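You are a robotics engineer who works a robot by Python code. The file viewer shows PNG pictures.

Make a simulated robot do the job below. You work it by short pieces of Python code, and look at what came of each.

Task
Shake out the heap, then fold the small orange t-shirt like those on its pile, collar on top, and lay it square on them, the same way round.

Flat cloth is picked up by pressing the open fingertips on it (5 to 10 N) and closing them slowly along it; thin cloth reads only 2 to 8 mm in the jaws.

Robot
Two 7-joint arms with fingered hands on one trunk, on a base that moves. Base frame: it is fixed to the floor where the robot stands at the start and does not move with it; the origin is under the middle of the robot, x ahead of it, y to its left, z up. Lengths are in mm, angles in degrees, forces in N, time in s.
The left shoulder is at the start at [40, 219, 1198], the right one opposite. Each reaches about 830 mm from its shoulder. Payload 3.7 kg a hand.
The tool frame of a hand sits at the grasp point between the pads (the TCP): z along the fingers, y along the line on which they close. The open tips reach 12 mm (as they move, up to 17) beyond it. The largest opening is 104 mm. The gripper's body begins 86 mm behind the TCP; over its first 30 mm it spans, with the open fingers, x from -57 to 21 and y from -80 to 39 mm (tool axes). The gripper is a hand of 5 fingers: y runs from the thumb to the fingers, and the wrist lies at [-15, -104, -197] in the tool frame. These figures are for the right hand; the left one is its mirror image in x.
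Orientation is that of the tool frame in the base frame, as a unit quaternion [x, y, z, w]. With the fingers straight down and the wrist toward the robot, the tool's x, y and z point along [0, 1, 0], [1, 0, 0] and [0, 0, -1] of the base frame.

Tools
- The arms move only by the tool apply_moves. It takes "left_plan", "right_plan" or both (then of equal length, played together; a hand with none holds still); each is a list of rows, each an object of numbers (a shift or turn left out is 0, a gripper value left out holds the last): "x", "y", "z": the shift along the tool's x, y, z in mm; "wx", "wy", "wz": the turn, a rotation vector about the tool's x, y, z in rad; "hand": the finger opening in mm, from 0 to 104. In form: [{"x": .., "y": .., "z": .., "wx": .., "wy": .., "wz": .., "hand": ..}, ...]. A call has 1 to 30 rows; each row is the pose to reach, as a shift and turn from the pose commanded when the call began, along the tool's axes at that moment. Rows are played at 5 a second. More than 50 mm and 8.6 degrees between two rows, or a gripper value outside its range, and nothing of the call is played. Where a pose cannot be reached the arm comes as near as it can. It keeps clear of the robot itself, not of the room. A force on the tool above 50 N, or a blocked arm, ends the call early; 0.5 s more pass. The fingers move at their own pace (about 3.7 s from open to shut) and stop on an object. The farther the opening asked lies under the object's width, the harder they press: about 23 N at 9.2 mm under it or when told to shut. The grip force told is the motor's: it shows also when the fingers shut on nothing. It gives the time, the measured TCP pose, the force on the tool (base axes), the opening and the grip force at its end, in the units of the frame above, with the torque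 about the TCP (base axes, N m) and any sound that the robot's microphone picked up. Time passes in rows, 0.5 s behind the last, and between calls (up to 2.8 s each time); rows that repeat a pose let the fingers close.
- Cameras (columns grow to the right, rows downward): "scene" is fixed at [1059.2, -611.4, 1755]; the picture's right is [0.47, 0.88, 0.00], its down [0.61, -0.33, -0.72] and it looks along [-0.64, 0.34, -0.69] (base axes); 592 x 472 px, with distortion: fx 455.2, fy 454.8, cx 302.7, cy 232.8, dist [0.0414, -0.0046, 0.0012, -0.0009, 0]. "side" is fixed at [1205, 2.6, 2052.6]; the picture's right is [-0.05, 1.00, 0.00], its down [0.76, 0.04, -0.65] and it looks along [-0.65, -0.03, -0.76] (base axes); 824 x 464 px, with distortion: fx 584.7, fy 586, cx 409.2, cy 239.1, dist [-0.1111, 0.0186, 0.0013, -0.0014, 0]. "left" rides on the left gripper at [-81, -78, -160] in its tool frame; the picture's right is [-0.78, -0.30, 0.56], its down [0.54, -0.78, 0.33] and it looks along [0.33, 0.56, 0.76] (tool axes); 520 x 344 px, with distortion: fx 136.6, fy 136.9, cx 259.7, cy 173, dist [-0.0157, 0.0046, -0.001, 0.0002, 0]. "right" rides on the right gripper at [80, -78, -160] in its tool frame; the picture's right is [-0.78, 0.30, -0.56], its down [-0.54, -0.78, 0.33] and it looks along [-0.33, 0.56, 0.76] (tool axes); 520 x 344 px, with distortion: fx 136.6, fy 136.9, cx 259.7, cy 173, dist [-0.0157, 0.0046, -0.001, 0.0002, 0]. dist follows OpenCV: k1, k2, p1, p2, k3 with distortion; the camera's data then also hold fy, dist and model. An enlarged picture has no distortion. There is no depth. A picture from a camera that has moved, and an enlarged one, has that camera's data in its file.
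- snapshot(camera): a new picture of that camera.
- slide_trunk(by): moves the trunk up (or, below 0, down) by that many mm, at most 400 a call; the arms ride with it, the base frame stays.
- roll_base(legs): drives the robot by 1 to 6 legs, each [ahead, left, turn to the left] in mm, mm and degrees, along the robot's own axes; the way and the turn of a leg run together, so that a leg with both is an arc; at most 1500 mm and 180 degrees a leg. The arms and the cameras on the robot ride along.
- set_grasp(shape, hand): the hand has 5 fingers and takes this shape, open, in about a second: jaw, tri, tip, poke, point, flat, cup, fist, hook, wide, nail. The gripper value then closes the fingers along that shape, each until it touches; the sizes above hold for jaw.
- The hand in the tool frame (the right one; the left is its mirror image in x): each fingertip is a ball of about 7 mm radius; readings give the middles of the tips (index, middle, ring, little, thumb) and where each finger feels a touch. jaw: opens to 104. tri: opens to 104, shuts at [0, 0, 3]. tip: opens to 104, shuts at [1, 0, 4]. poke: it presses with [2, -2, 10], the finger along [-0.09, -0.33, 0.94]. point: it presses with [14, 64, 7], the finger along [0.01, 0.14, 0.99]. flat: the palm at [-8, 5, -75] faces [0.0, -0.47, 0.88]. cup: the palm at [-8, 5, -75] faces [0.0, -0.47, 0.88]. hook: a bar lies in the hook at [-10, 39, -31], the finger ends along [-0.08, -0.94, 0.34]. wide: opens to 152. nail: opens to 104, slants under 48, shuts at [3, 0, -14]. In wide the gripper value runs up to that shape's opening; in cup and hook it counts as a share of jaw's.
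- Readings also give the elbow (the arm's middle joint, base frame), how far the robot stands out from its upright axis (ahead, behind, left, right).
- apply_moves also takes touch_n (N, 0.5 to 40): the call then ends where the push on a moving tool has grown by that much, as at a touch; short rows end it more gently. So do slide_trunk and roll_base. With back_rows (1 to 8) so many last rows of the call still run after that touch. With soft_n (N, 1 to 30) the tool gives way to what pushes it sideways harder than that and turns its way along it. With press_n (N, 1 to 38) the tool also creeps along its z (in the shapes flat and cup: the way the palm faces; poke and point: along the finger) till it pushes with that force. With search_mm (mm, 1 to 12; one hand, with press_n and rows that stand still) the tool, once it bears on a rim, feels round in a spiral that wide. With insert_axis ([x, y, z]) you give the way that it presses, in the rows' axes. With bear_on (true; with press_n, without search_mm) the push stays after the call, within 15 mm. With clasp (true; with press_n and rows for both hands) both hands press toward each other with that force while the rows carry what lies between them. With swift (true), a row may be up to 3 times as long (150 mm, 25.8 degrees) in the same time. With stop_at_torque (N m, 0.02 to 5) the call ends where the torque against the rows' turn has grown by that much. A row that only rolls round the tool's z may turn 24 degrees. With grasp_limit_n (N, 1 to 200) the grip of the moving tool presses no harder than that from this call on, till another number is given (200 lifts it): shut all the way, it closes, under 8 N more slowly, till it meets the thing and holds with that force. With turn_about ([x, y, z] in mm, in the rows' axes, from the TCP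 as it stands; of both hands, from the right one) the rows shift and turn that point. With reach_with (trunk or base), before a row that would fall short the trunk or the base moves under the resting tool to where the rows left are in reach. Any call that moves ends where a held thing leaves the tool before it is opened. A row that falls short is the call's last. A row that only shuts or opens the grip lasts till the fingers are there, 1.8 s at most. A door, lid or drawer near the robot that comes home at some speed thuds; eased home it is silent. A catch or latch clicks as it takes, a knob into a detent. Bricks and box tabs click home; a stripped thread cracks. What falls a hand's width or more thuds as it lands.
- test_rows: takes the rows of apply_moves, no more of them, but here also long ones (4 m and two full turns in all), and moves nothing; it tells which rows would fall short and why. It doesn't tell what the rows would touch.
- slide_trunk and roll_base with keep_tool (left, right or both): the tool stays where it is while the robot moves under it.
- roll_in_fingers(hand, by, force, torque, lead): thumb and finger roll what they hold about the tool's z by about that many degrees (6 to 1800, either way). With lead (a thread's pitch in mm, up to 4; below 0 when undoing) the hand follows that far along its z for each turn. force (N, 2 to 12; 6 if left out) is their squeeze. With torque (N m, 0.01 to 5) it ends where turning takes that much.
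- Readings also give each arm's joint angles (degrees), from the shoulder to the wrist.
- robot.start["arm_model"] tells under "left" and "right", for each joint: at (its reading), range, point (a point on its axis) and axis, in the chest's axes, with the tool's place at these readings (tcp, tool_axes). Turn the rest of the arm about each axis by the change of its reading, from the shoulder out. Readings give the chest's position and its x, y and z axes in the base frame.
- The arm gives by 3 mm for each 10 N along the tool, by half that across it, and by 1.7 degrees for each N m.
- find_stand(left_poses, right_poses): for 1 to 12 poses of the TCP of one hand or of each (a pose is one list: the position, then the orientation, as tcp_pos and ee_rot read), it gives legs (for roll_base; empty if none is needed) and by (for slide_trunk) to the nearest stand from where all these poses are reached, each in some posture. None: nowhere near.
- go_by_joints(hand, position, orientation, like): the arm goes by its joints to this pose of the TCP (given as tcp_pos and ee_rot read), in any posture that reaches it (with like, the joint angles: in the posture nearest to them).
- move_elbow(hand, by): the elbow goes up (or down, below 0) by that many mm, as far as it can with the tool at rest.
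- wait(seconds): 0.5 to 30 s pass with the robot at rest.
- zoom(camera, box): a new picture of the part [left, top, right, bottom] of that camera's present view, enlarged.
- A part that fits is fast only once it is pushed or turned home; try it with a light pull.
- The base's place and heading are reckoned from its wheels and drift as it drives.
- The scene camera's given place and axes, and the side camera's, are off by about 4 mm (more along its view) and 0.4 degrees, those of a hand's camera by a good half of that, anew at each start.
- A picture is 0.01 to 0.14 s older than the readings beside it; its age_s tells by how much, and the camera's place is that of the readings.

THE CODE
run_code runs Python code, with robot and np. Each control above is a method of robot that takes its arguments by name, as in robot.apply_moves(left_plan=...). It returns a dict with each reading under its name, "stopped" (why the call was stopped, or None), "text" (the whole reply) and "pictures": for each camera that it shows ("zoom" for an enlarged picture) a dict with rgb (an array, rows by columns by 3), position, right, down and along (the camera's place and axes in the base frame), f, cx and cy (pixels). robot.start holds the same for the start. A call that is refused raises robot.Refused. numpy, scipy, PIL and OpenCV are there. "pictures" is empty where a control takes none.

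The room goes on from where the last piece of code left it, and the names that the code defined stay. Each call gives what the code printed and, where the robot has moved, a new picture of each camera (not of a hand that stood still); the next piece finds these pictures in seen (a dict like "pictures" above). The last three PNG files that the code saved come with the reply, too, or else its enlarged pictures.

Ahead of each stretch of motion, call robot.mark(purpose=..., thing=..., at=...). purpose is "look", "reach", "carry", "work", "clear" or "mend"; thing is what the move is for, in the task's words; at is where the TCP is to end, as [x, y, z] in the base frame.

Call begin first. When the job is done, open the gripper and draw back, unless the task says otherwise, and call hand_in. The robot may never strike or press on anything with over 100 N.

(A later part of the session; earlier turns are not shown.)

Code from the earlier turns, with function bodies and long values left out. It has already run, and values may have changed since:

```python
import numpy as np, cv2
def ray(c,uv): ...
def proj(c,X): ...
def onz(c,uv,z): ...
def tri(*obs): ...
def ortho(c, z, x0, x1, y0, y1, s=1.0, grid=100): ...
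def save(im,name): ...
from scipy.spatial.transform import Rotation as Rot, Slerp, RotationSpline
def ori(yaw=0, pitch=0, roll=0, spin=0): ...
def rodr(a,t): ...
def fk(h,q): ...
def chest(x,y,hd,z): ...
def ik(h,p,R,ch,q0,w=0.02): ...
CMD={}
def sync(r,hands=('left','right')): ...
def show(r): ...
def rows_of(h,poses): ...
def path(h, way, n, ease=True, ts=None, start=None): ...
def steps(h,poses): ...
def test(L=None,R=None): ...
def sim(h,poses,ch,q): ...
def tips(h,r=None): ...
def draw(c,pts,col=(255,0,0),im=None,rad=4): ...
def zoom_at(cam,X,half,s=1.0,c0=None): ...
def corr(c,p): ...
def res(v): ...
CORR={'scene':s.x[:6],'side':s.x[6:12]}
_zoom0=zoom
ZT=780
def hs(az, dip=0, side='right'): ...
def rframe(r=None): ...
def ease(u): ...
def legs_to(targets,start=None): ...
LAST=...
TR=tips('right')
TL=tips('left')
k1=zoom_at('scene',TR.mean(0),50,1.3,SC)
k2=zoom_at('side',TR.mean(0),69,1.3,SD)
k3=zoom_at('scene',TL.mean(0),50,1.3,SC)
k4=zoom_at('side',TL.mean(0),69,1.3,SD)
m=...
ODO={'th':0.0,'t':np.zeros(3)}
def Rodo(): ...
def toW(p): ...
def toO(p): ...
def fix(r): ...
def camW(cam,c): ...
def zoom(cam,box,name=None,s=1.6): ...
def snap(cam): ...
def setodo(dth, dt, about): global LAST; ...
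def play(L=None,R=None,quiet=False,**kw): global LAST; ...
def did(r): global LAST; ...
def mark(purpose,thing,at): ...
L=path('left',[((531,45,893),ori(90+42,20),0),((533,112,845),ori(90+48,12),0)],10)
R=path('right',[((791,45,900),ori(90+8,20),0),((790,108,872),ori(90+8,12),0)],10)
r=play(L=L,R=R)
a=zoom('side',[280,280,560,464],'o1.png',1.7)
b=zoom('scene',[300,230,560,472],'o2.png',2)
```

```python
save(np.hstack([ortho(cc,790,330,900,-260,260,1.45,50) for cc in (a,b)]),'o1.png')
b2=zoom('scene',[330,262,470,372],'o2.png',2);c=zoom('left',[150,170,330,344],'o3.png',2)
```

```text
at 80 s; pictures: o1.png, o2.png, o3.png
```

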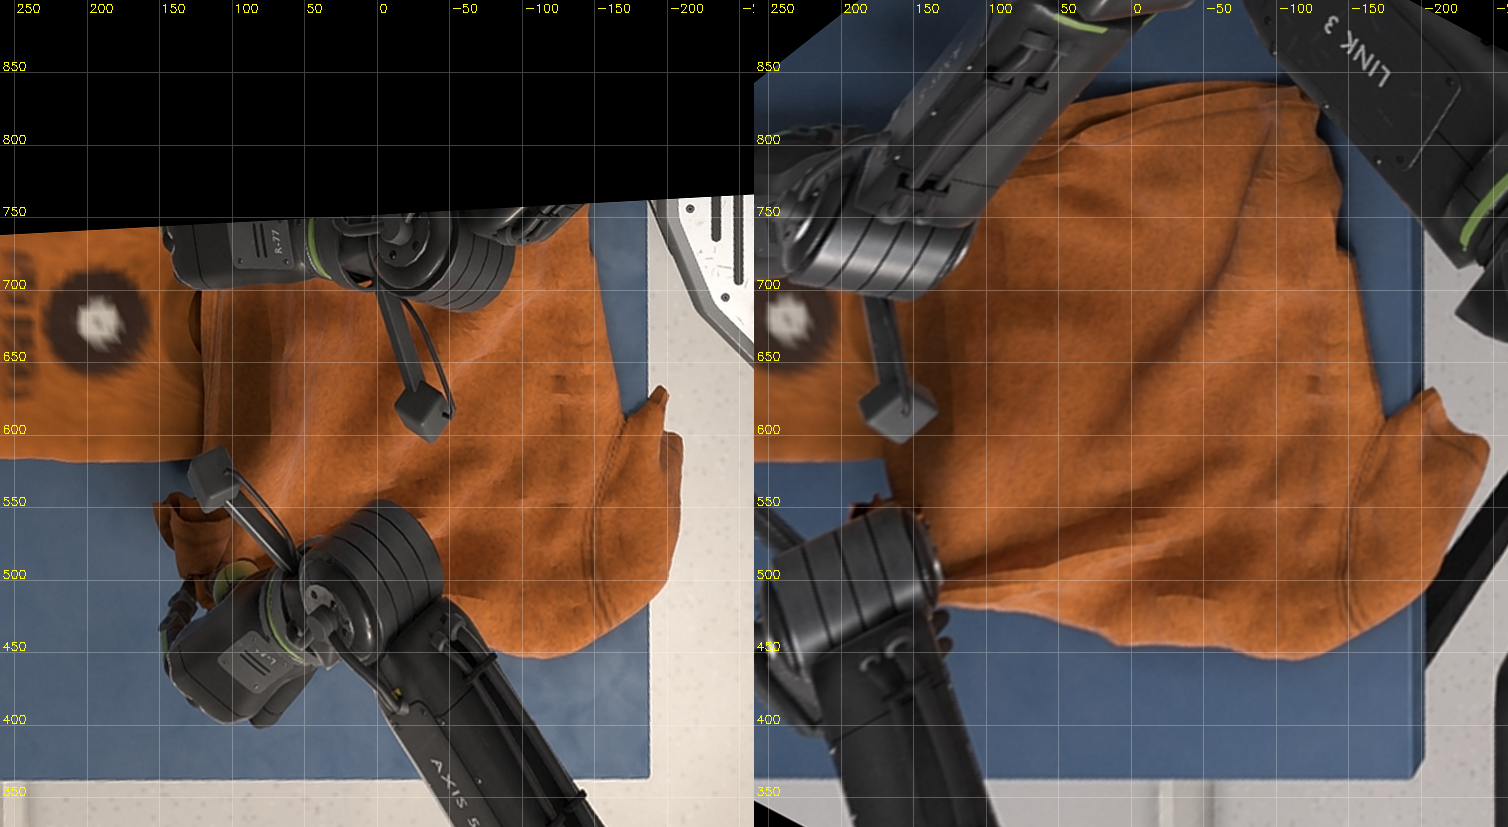

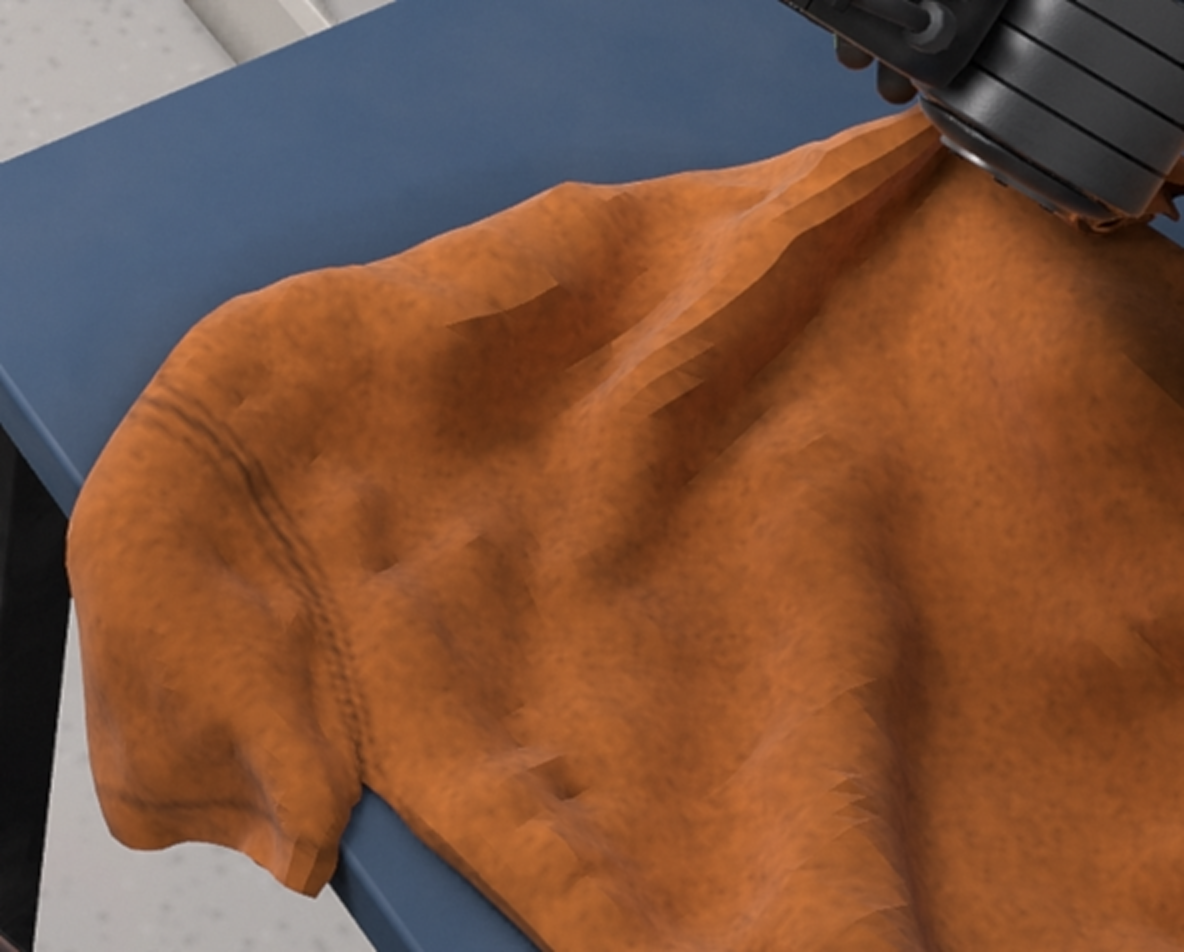

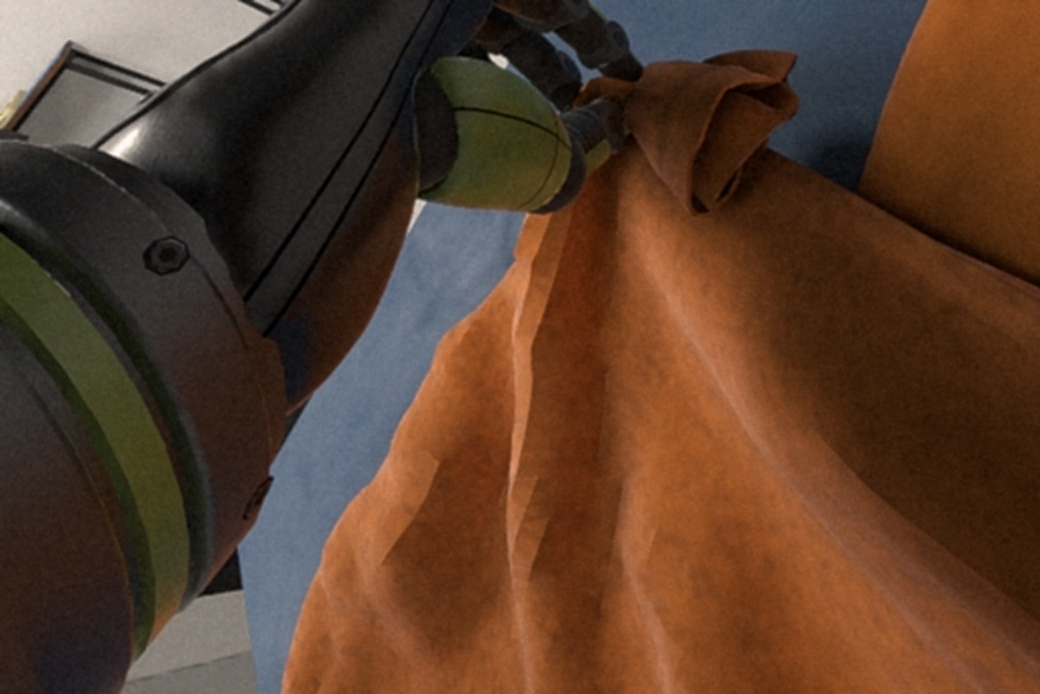

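```python
mark('work','spread the small orange t-shirt: set the far shoulder down',[582,132,812])
L=path('left',[((548,128,850),ori(138,10),0),((582,132,812),ori(138,5),0)],6)
r=play(L=L,quiet=True)
mark('clear','small orange t-shirt',[430,-30,990])
p,O=CMD['left']
L=[(p,O,45)]+path('left',[((575,135,870),ori(135,5),45),((420,-20,1000),ori(75,5),45)],14)
test(L=L)
r=play(L=L)
a=zoom('side',[310,300,560,464],'o1.png',1.7);b=zoom('scene',[320,235,520,400],'o2.png',2);c=zoom('left',[230,30,520,260],'o3.png',2.6)
```

```text
left off plan by 25.2
steps L (np.float64(29.8), np.float64(6.0))
every row is in reach
left fingertips at the last pose, as now bent (base frame): [[456.0, -27.0, 998.0], [433.0, -24.0, 997.0], [417.0, -24.0, 1001.0], [403.0, -19.0, 1013.0], [444.0, -36.0, 1000.0]]
t 86.2 stopped None base [601.4, -525.7, 89.6] chest z 1193.5 out [680.0, 320.0, 540.0, 480.0]
  left [418.8, -21.3, 1000.6] F [-0.2, -0.4, -0.2] w 46.1 g 0.1 q [86.3, 57.6, -86.5, 118.7, 55.6, -63.3, 53.5] elb [124.0, -295.0, 1183.0]
  right [789.1, 108.3, 873.0] F [-0.3, 0.4, -0.2] w 0.0 g 22.8 q [70.7, 40.9, -88.3, 85.3, 34.3, -43.6, 59.3] elb [1013.0, -250.0, 1111.0]
   ["left joints allow a turn about the tool's z of: [200.0, -130.0]"]
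at 86 s; pictures: scene, left, side, o1.png, o2.png, o3.png
```

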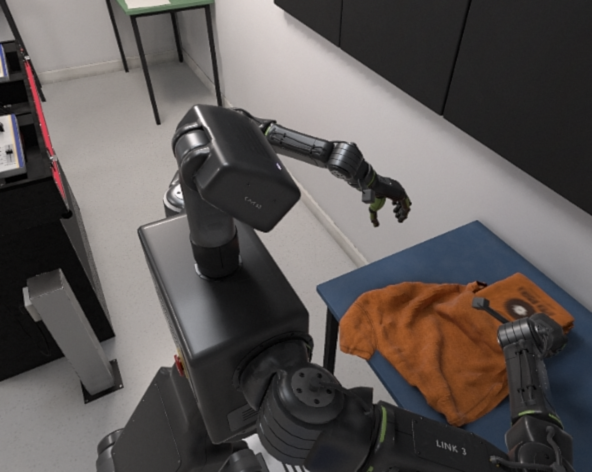

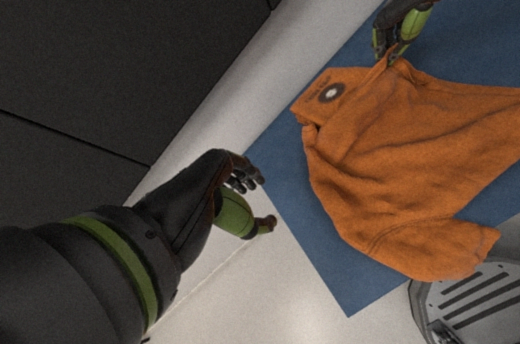

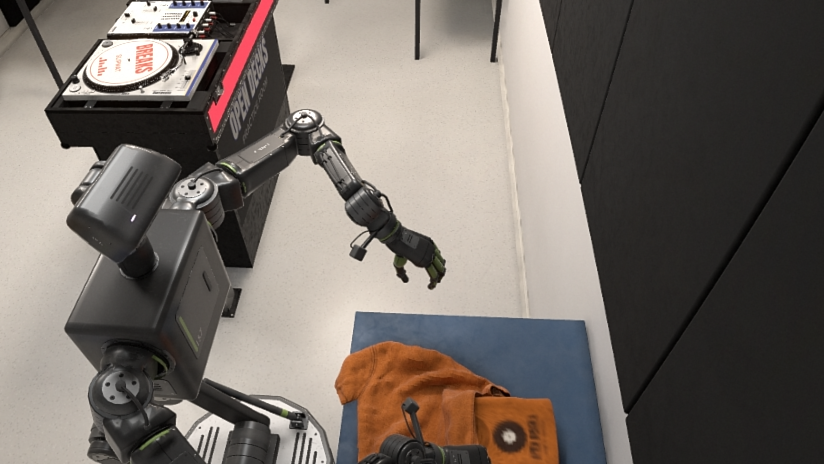

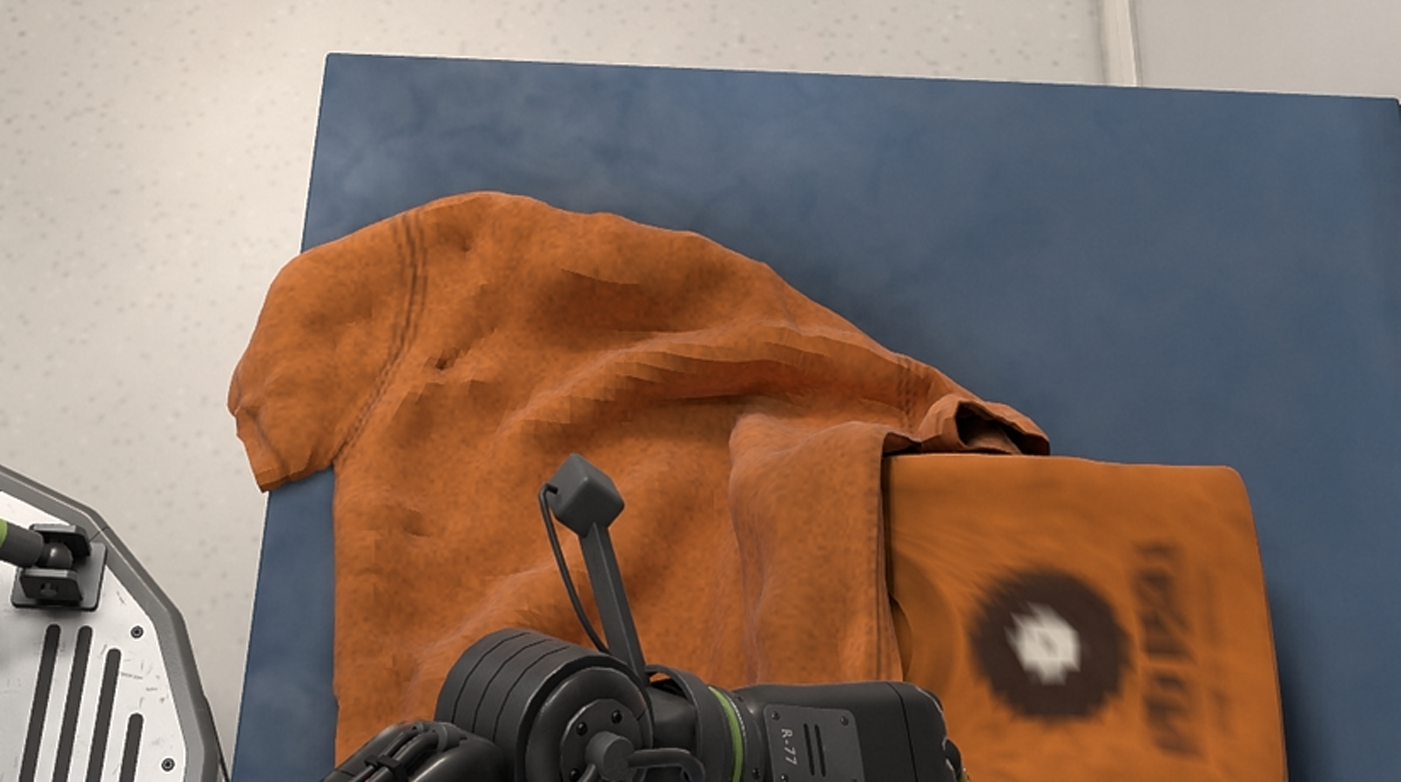

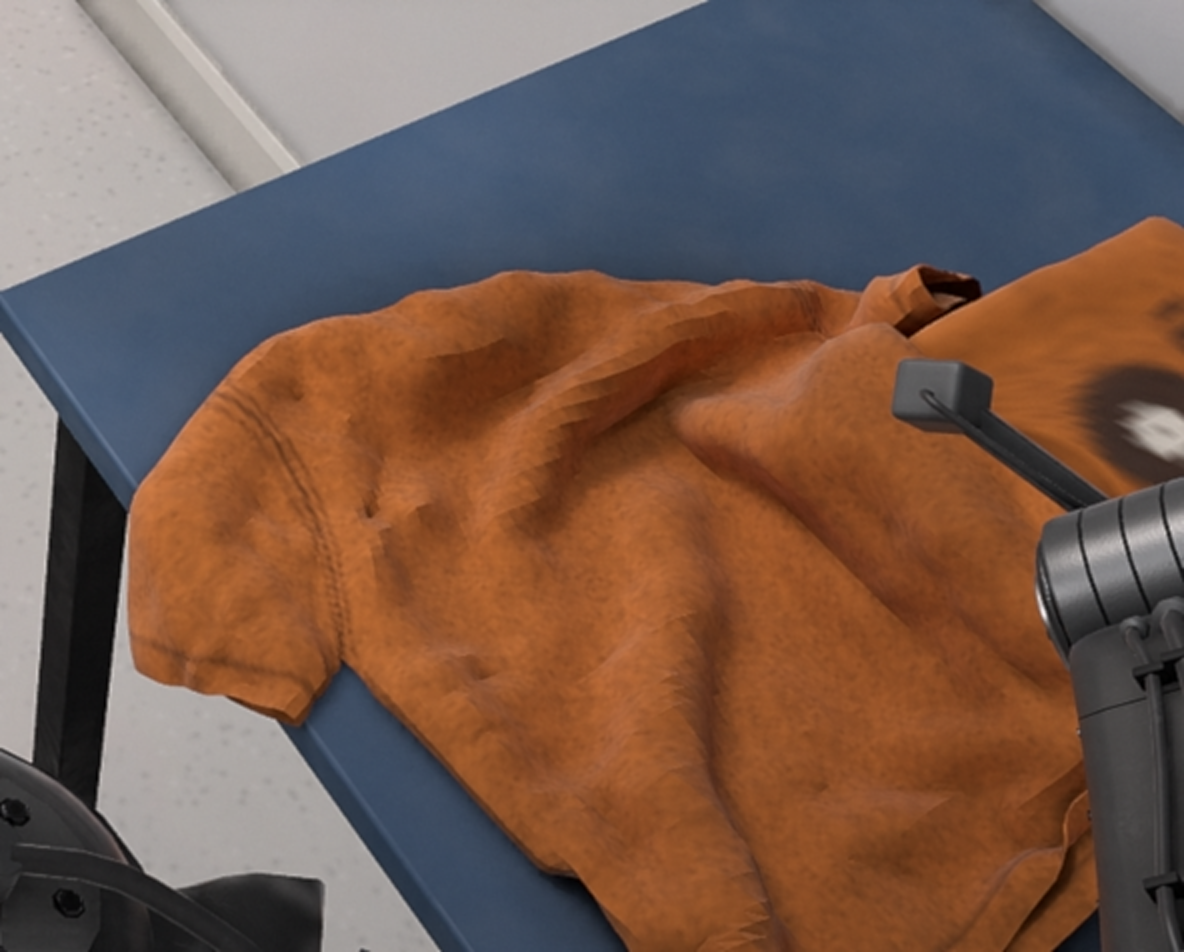

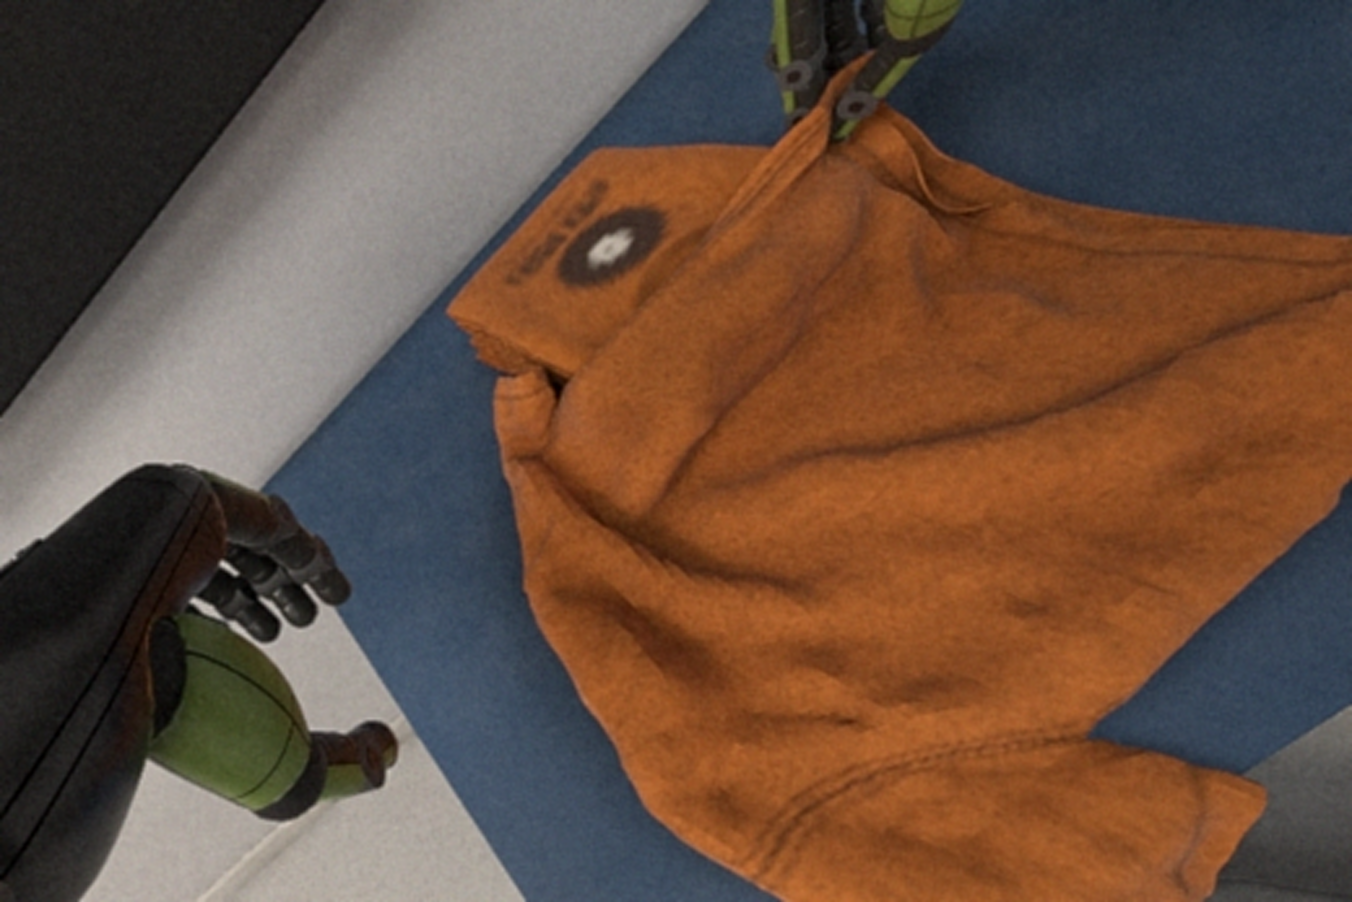

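```python
mark('reach','small orange t-shirt (near shoulder and near hem corner)',[812,-108,793])
p,O=CMD['right']
R=[(p,O,46)]+path('right',[((792,100,915),ori(96,8),46),((815,-60,915),ori(92,0),46),((815,-108,870),ori(90,0),46)],15)
L=path('left',[((470,-140,930),ori(50,0),46),((492,-172,860),ori(45,0),46)],16)
test(L=L,R=R)
r=play(L=L,R=R)
a=zoom('side',[300,300,560,464],None,1.7);b=zoom('scene',[320,235,560,460],None,2);c=zoom('left',[190,60,430,290],'o2.png',2.4);d=zoom('right',[90,60,330,290],'o3.png',2.4)
save(np.hstack([ortho(cc,788,380,900,-260,200,1.1,50) for cc in (a,b,snap('right'))]),'o1.png')
```

```text
steps L (np.float64(17.6), np.float64(3.1))
steps R (np.float64(28.7), np.float64(1.7))
every row is in reach
left fingertips at the last pose, as now bent (base frame): [[537.0, -173.0, 857.0], [525.0, -160.0, 858.0], [514.0, -147.0, 861.0], [505.0, -135.0, 873.0], [489.0, -210.0, 858.0]]
right fingertips at the last pose, as now bent (base frame): [[830.0, -125.0, 866.0], [847.0, -126.0, 865.0], [864.0, -129.0, 869.0], [879.0, -127.0, 882.0], [838.0, -135.0, 867.0]]
t 90.5 stopped None base [601.4, -525.7, 89.6] chest z 1197.5 out [490.0, 320.0, 540.0, 550.0]
  left [490.8, -174.4, 861.7] F [-0.4, -0.5, 0.0] w 46.4 g 0.0 q [66.7, 57.0, -97.2, 132.8, 36.0, -50.5, 45.9] elb [127.0, -309.0, 1121.0]
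  right [814.6, -107.3, 870.6] F [-0.2, 0.1, -0.1] w 47.0 g 0.1 q [66.9, 61.8, -92.6, 128.4, 29.7, -68.3, 79.5] elb [1090.0, -335.0, 1132.0]
   ["left joints allow a turn about the tool's z of: [220.0, -70.0]", "right joints allow a turn about the tool's z of: [100.0, -230.0]"]
at 91 s; pictures: scene, right, left, side, o2.png, o3.png, o1.png
```

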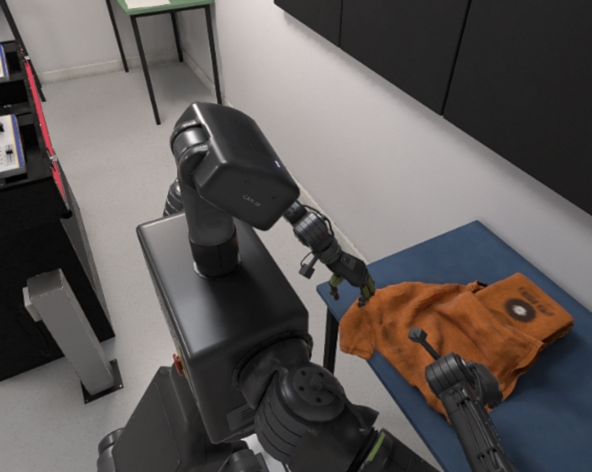

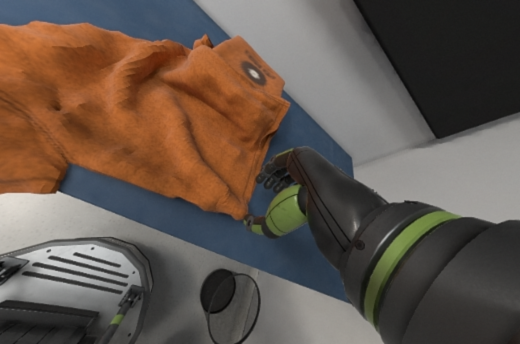

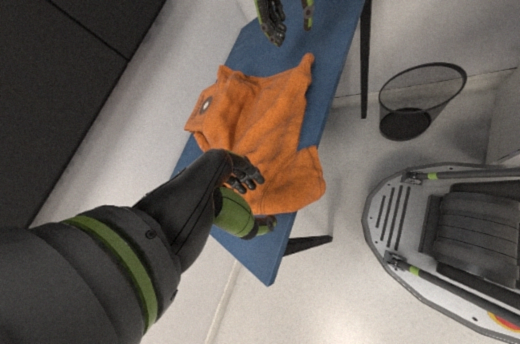

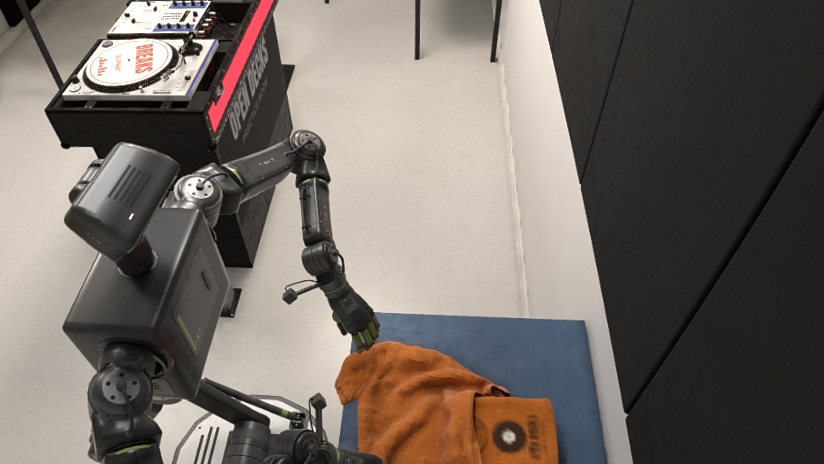

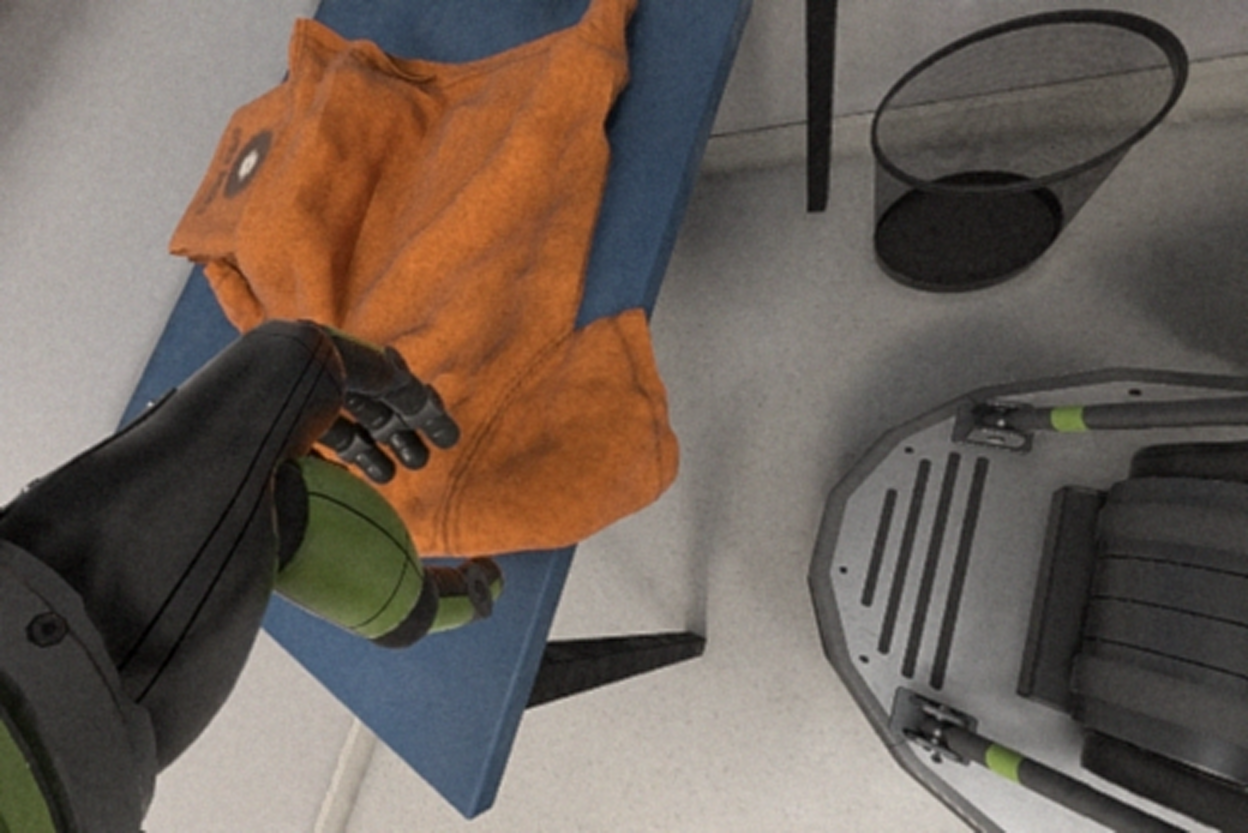

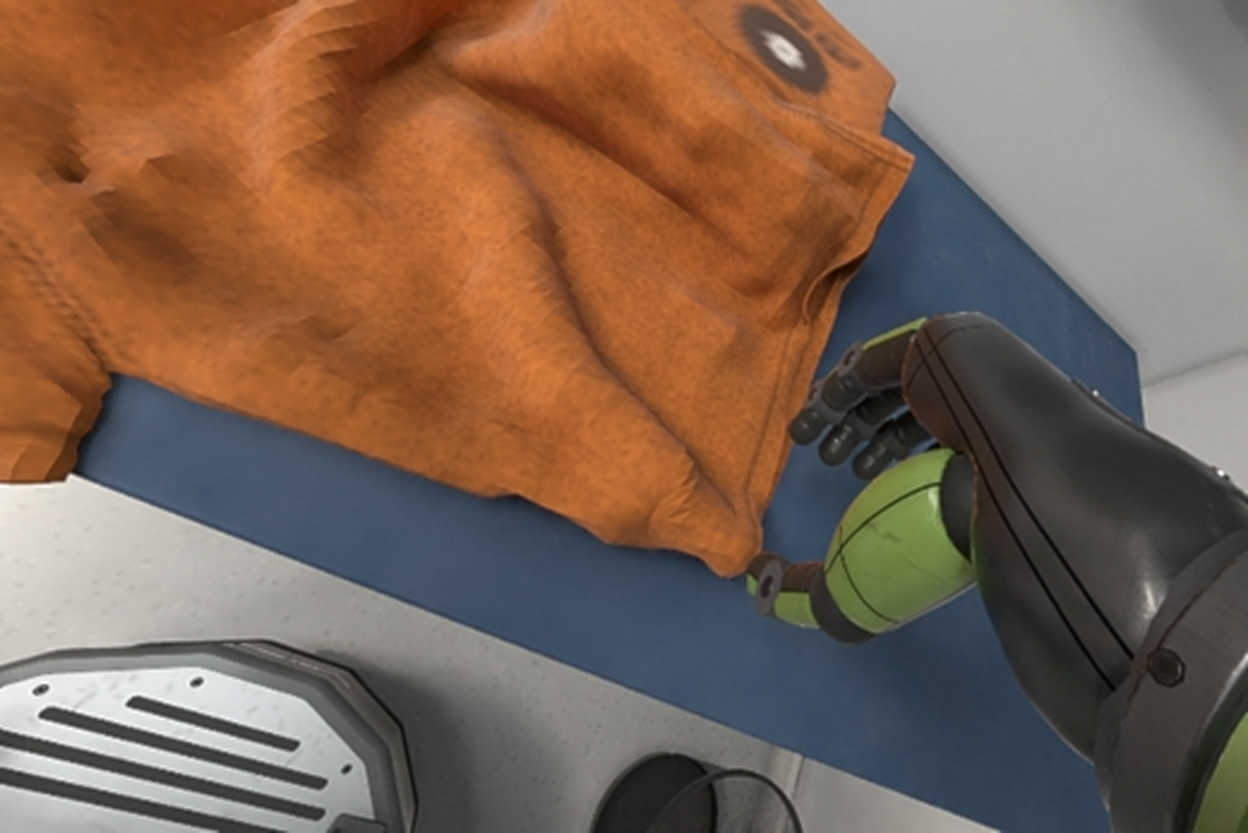

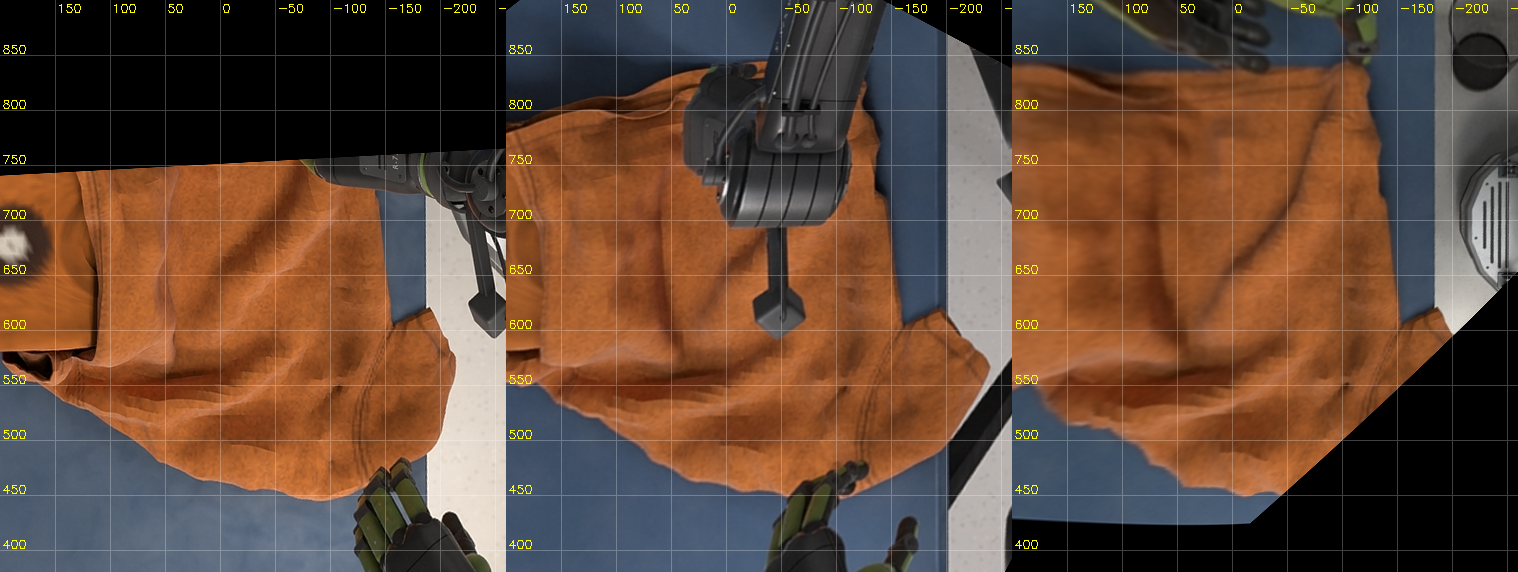

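```python
def line(c,A,B,im,col=(0,255,0)):
    P=np.linspace(A,B,40);ok=(P-c['position'])@c['along']>20;u=proj(c,P[ok])
    for q in u: cv2.circle(im,(int(q[0]),int(q[1])),1,col,-1)
    return im
def tableov(c,im):
    C=[(358,-189,ZT),(1350,-189,ZT),(1350,403,ZT),(357,403,ZT)]
    for i in range(4): line(c,np.array(C[i],float),np.array(C[(i+1)%4],float),im)
    return im
def landing(p,O,w,h):
    s=1 if h=='right' else -1
    loc=np.array([[6*s,w/2+7,4],[-11*s,w/2+7,4],[-27*s,w/2+7,0],[0,-w/2-7,3]])
    return np.array(p)+O.apply(loc)
gL=np.array([490,-157,795.]);gR=np.array([812,-102,795.])
im=draw(c,landing(gL,ori(35),46,'left'),(255,255,0),tableov(c,c['rgb'].copy()),9);save(im,'o1.png')
im=draw(d,landing(gR,ori(90),46,'right'),(255,255,0),tableov(d,d['rgb'].copy()),9);save(im,'o2.png')
save(np.hstack([ortho(cc,788,400,650,-260,-40,2.6,25) for cc in (a,c)]),'o3.png')
print(onz(c,(472,819),ZT).round(1),onz(d,np.array([(72,475),(1000,830)]),ZT).round(1))
```

```text
[ 358.2 -187.8  780. ] [[ 617.9 -184.2  780. ]
 [1065.6 -183.8  780. ]]
at 91 s; pictures: o1.png, o2.png, o3.png
```

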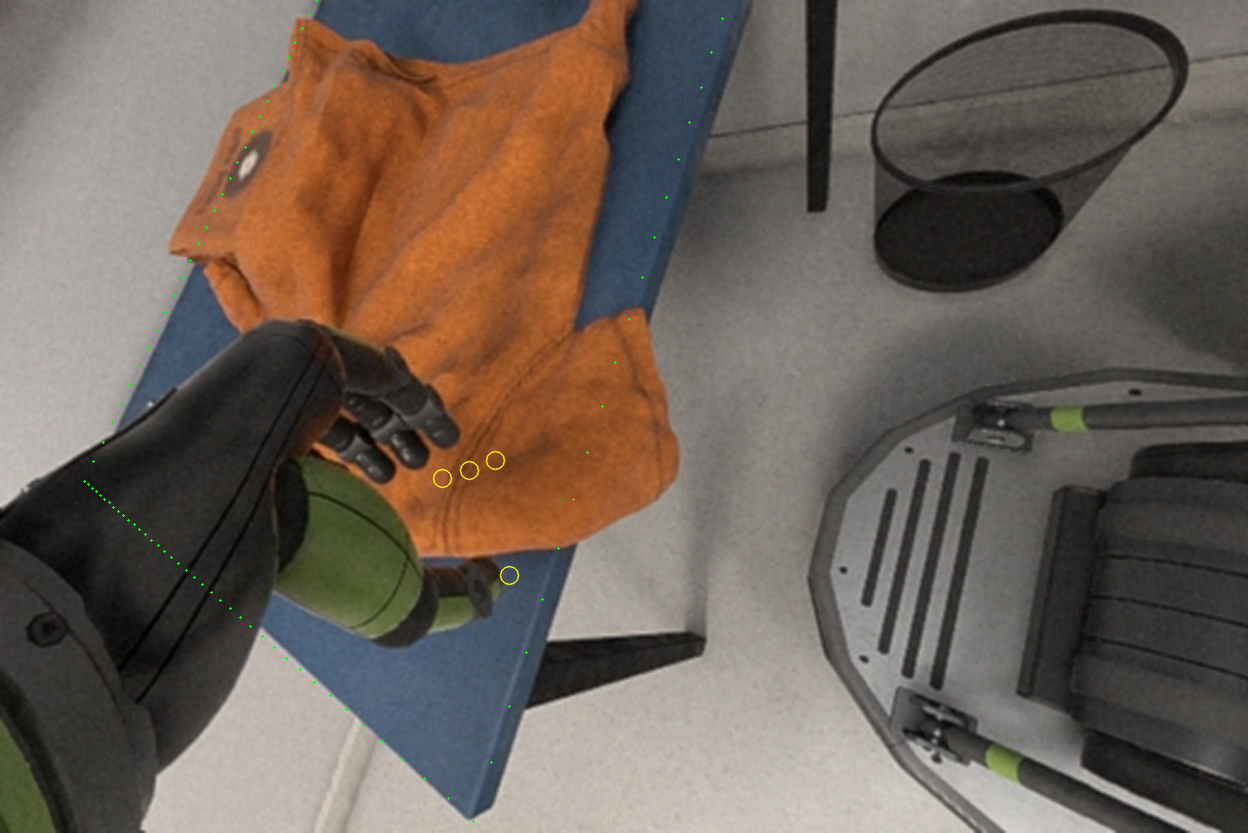

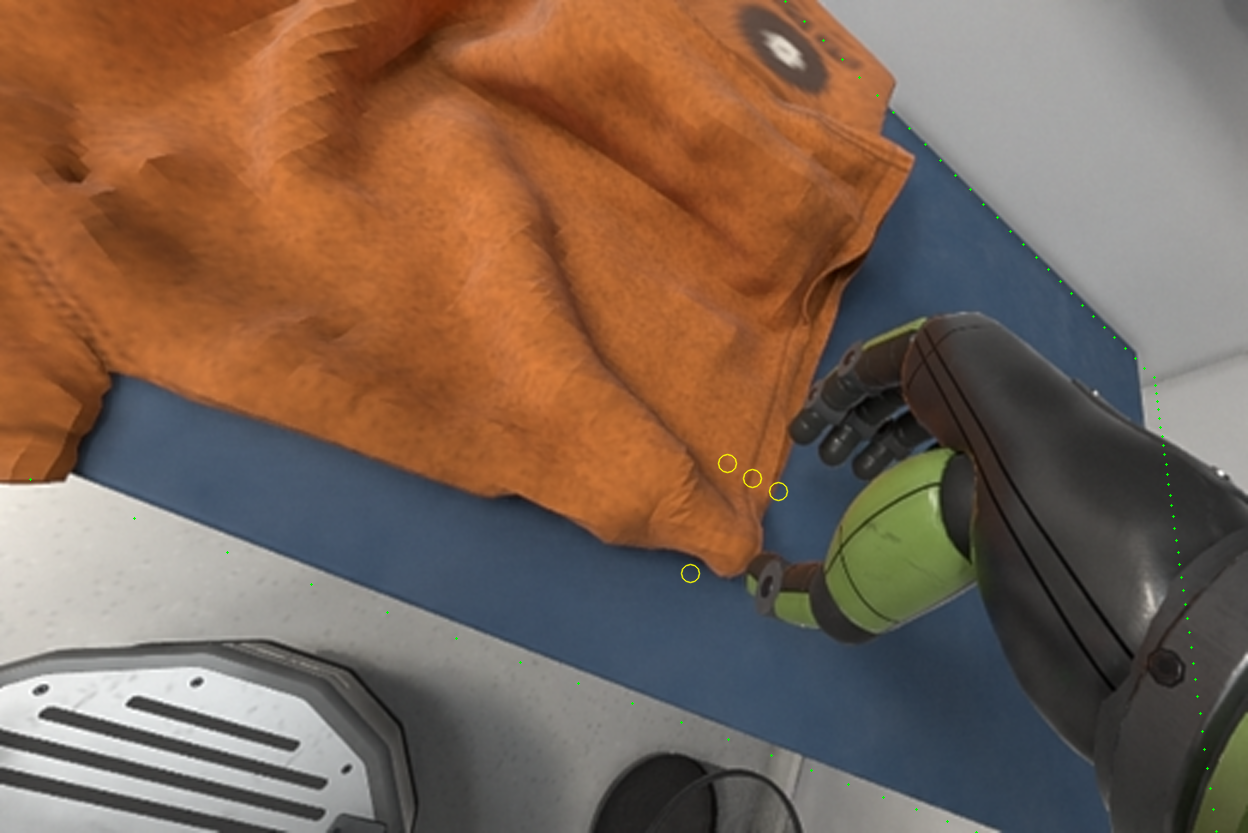

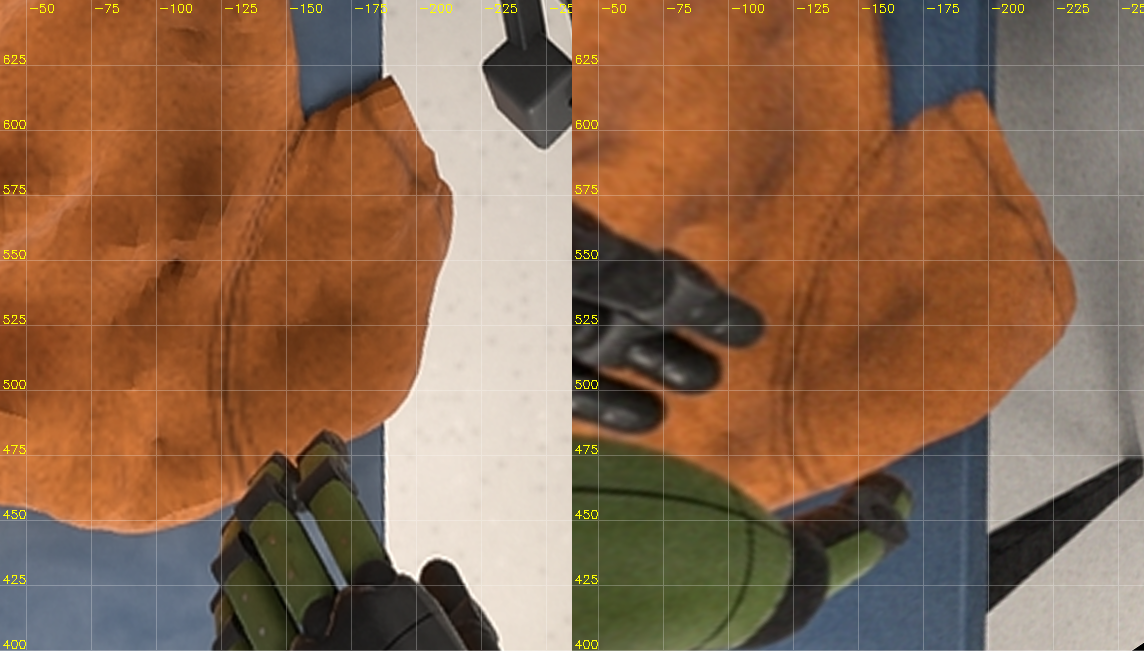

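```python
def pinch(hands,w,keep=0.7,press=7,settle=4):
    # keep>0: the fingers stay (thumb scoops); keep<0: the thumb stays (fingers scoop)
    pl={}
    ws=list(np.arange(w-6,0,-6))+[0]
    for h in hands:
        p,O=CMD[h];y=O.apply([0,1,0]);k=keep[h] if isinstance(keep,dict) else keep
        pl[h]=[(p,O,w)]*settle+[(p+y*k*(w-max(g,5))/2,O,g) for g in ws]
        pl[h]+=[pl[h][-1]]
    r=play(L=pl.get('left'),R=pl.get('right'),press_n=press)
    for h in hands: print(h,r[h+'_fingertips'],r[h+'_wrist_torque'])
    return r
L=path('left',[((490,-156,830),ori(32),46),((490,-155,798),ori(30),46)],6)
R=path('right',[((815,-105,830),ori(90),46),((815,-105,798),ori(90),46)],6)
r=play(L=L,R=R)
r=pinch(('left','right'),46)
c=zoom('left',[200,140,350,250],'o1.png',2);d=zoom('right',[170,140,320,250],'o2.png',2);b=zoom('scene',[320,270,420,350],'o3.png',1.6)
```

```text
t 92.2 stopped None base [601.4, -525.7, 89.6] chest z 1197.1 out [490.0, 320.0, 530.0, 540.0]
  left [489.0, -157.1, 798.5] F [-0.1, -0.4, 0.2] w 46.4 g 0.0 q [68.2, 53.3, -106.2, 117.7, 46.9, -31.6, 21.7] elb [139.0, -294.0, 1116.0]
  right [814.9, -104.8, 797.2] F [-0.1, 0.0, 0.0] w 47.0 g 0.0 q [59.1, 57.7, -96.5, 119.6, 18.8, -61.4, 84.2] elb [1077.0, -331.0, 1100.0]
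   ["left joints allow a turn about the tool's z of: [10.0, -100.0]", "right joints allow a turn about the tool's z of: [110.0, -50.0]"]
   left off plan by 6.1
   right off plan by 7.9
t 96.3 stopped None base [601.4, -525.7, 89.6] chest z 1197.1 out [490.0, 320.0, 520.0, 540.0]
  left [501.9, -150.3, 792.5] F [-0.1, -0.6, 7.1] w 0.0 g 23.3 q [67.1, 50.1, -105.2, 115.3, 46.2, -32.4, 22.7] elb [151.0, -284.0, 1108.0]
  right [813.7, -90.2, 790.2] F [-0.6, -1.0, 7.6] w 7.4 g 22.6 q [58.8, 55.9, -95.8, 115.7, 19.2, -59.7, 83.2] elb [1071.0, -323.0, 1095.0]
   ["left joints allow a turn about the tool's z of: [10.0, -100.0]", "right joints allow a turn about the tool's z of: [110.0, -50.0]"]
left [[-6.1, 5.3, 5.2], [10.2, 4.3, 3.8], [28.1, 0.0, 0.7], [42.2, 1.4, -11.5], [1.5, -9.1, 3.4]] [0.04, -0.04, 0.02]
right [[6.2, 13.3, 5.2], [-10.7, 9.9, 3.3], [-28.5, 6.8, 0.3], [-42.7, 9.3, -11.8], [1.8, -0.8, -0.9]] [0.11, 0.01, 0.0]
at 96 s; pictures: scene, right, left, side, o1.png, o2.png, o3.png
```

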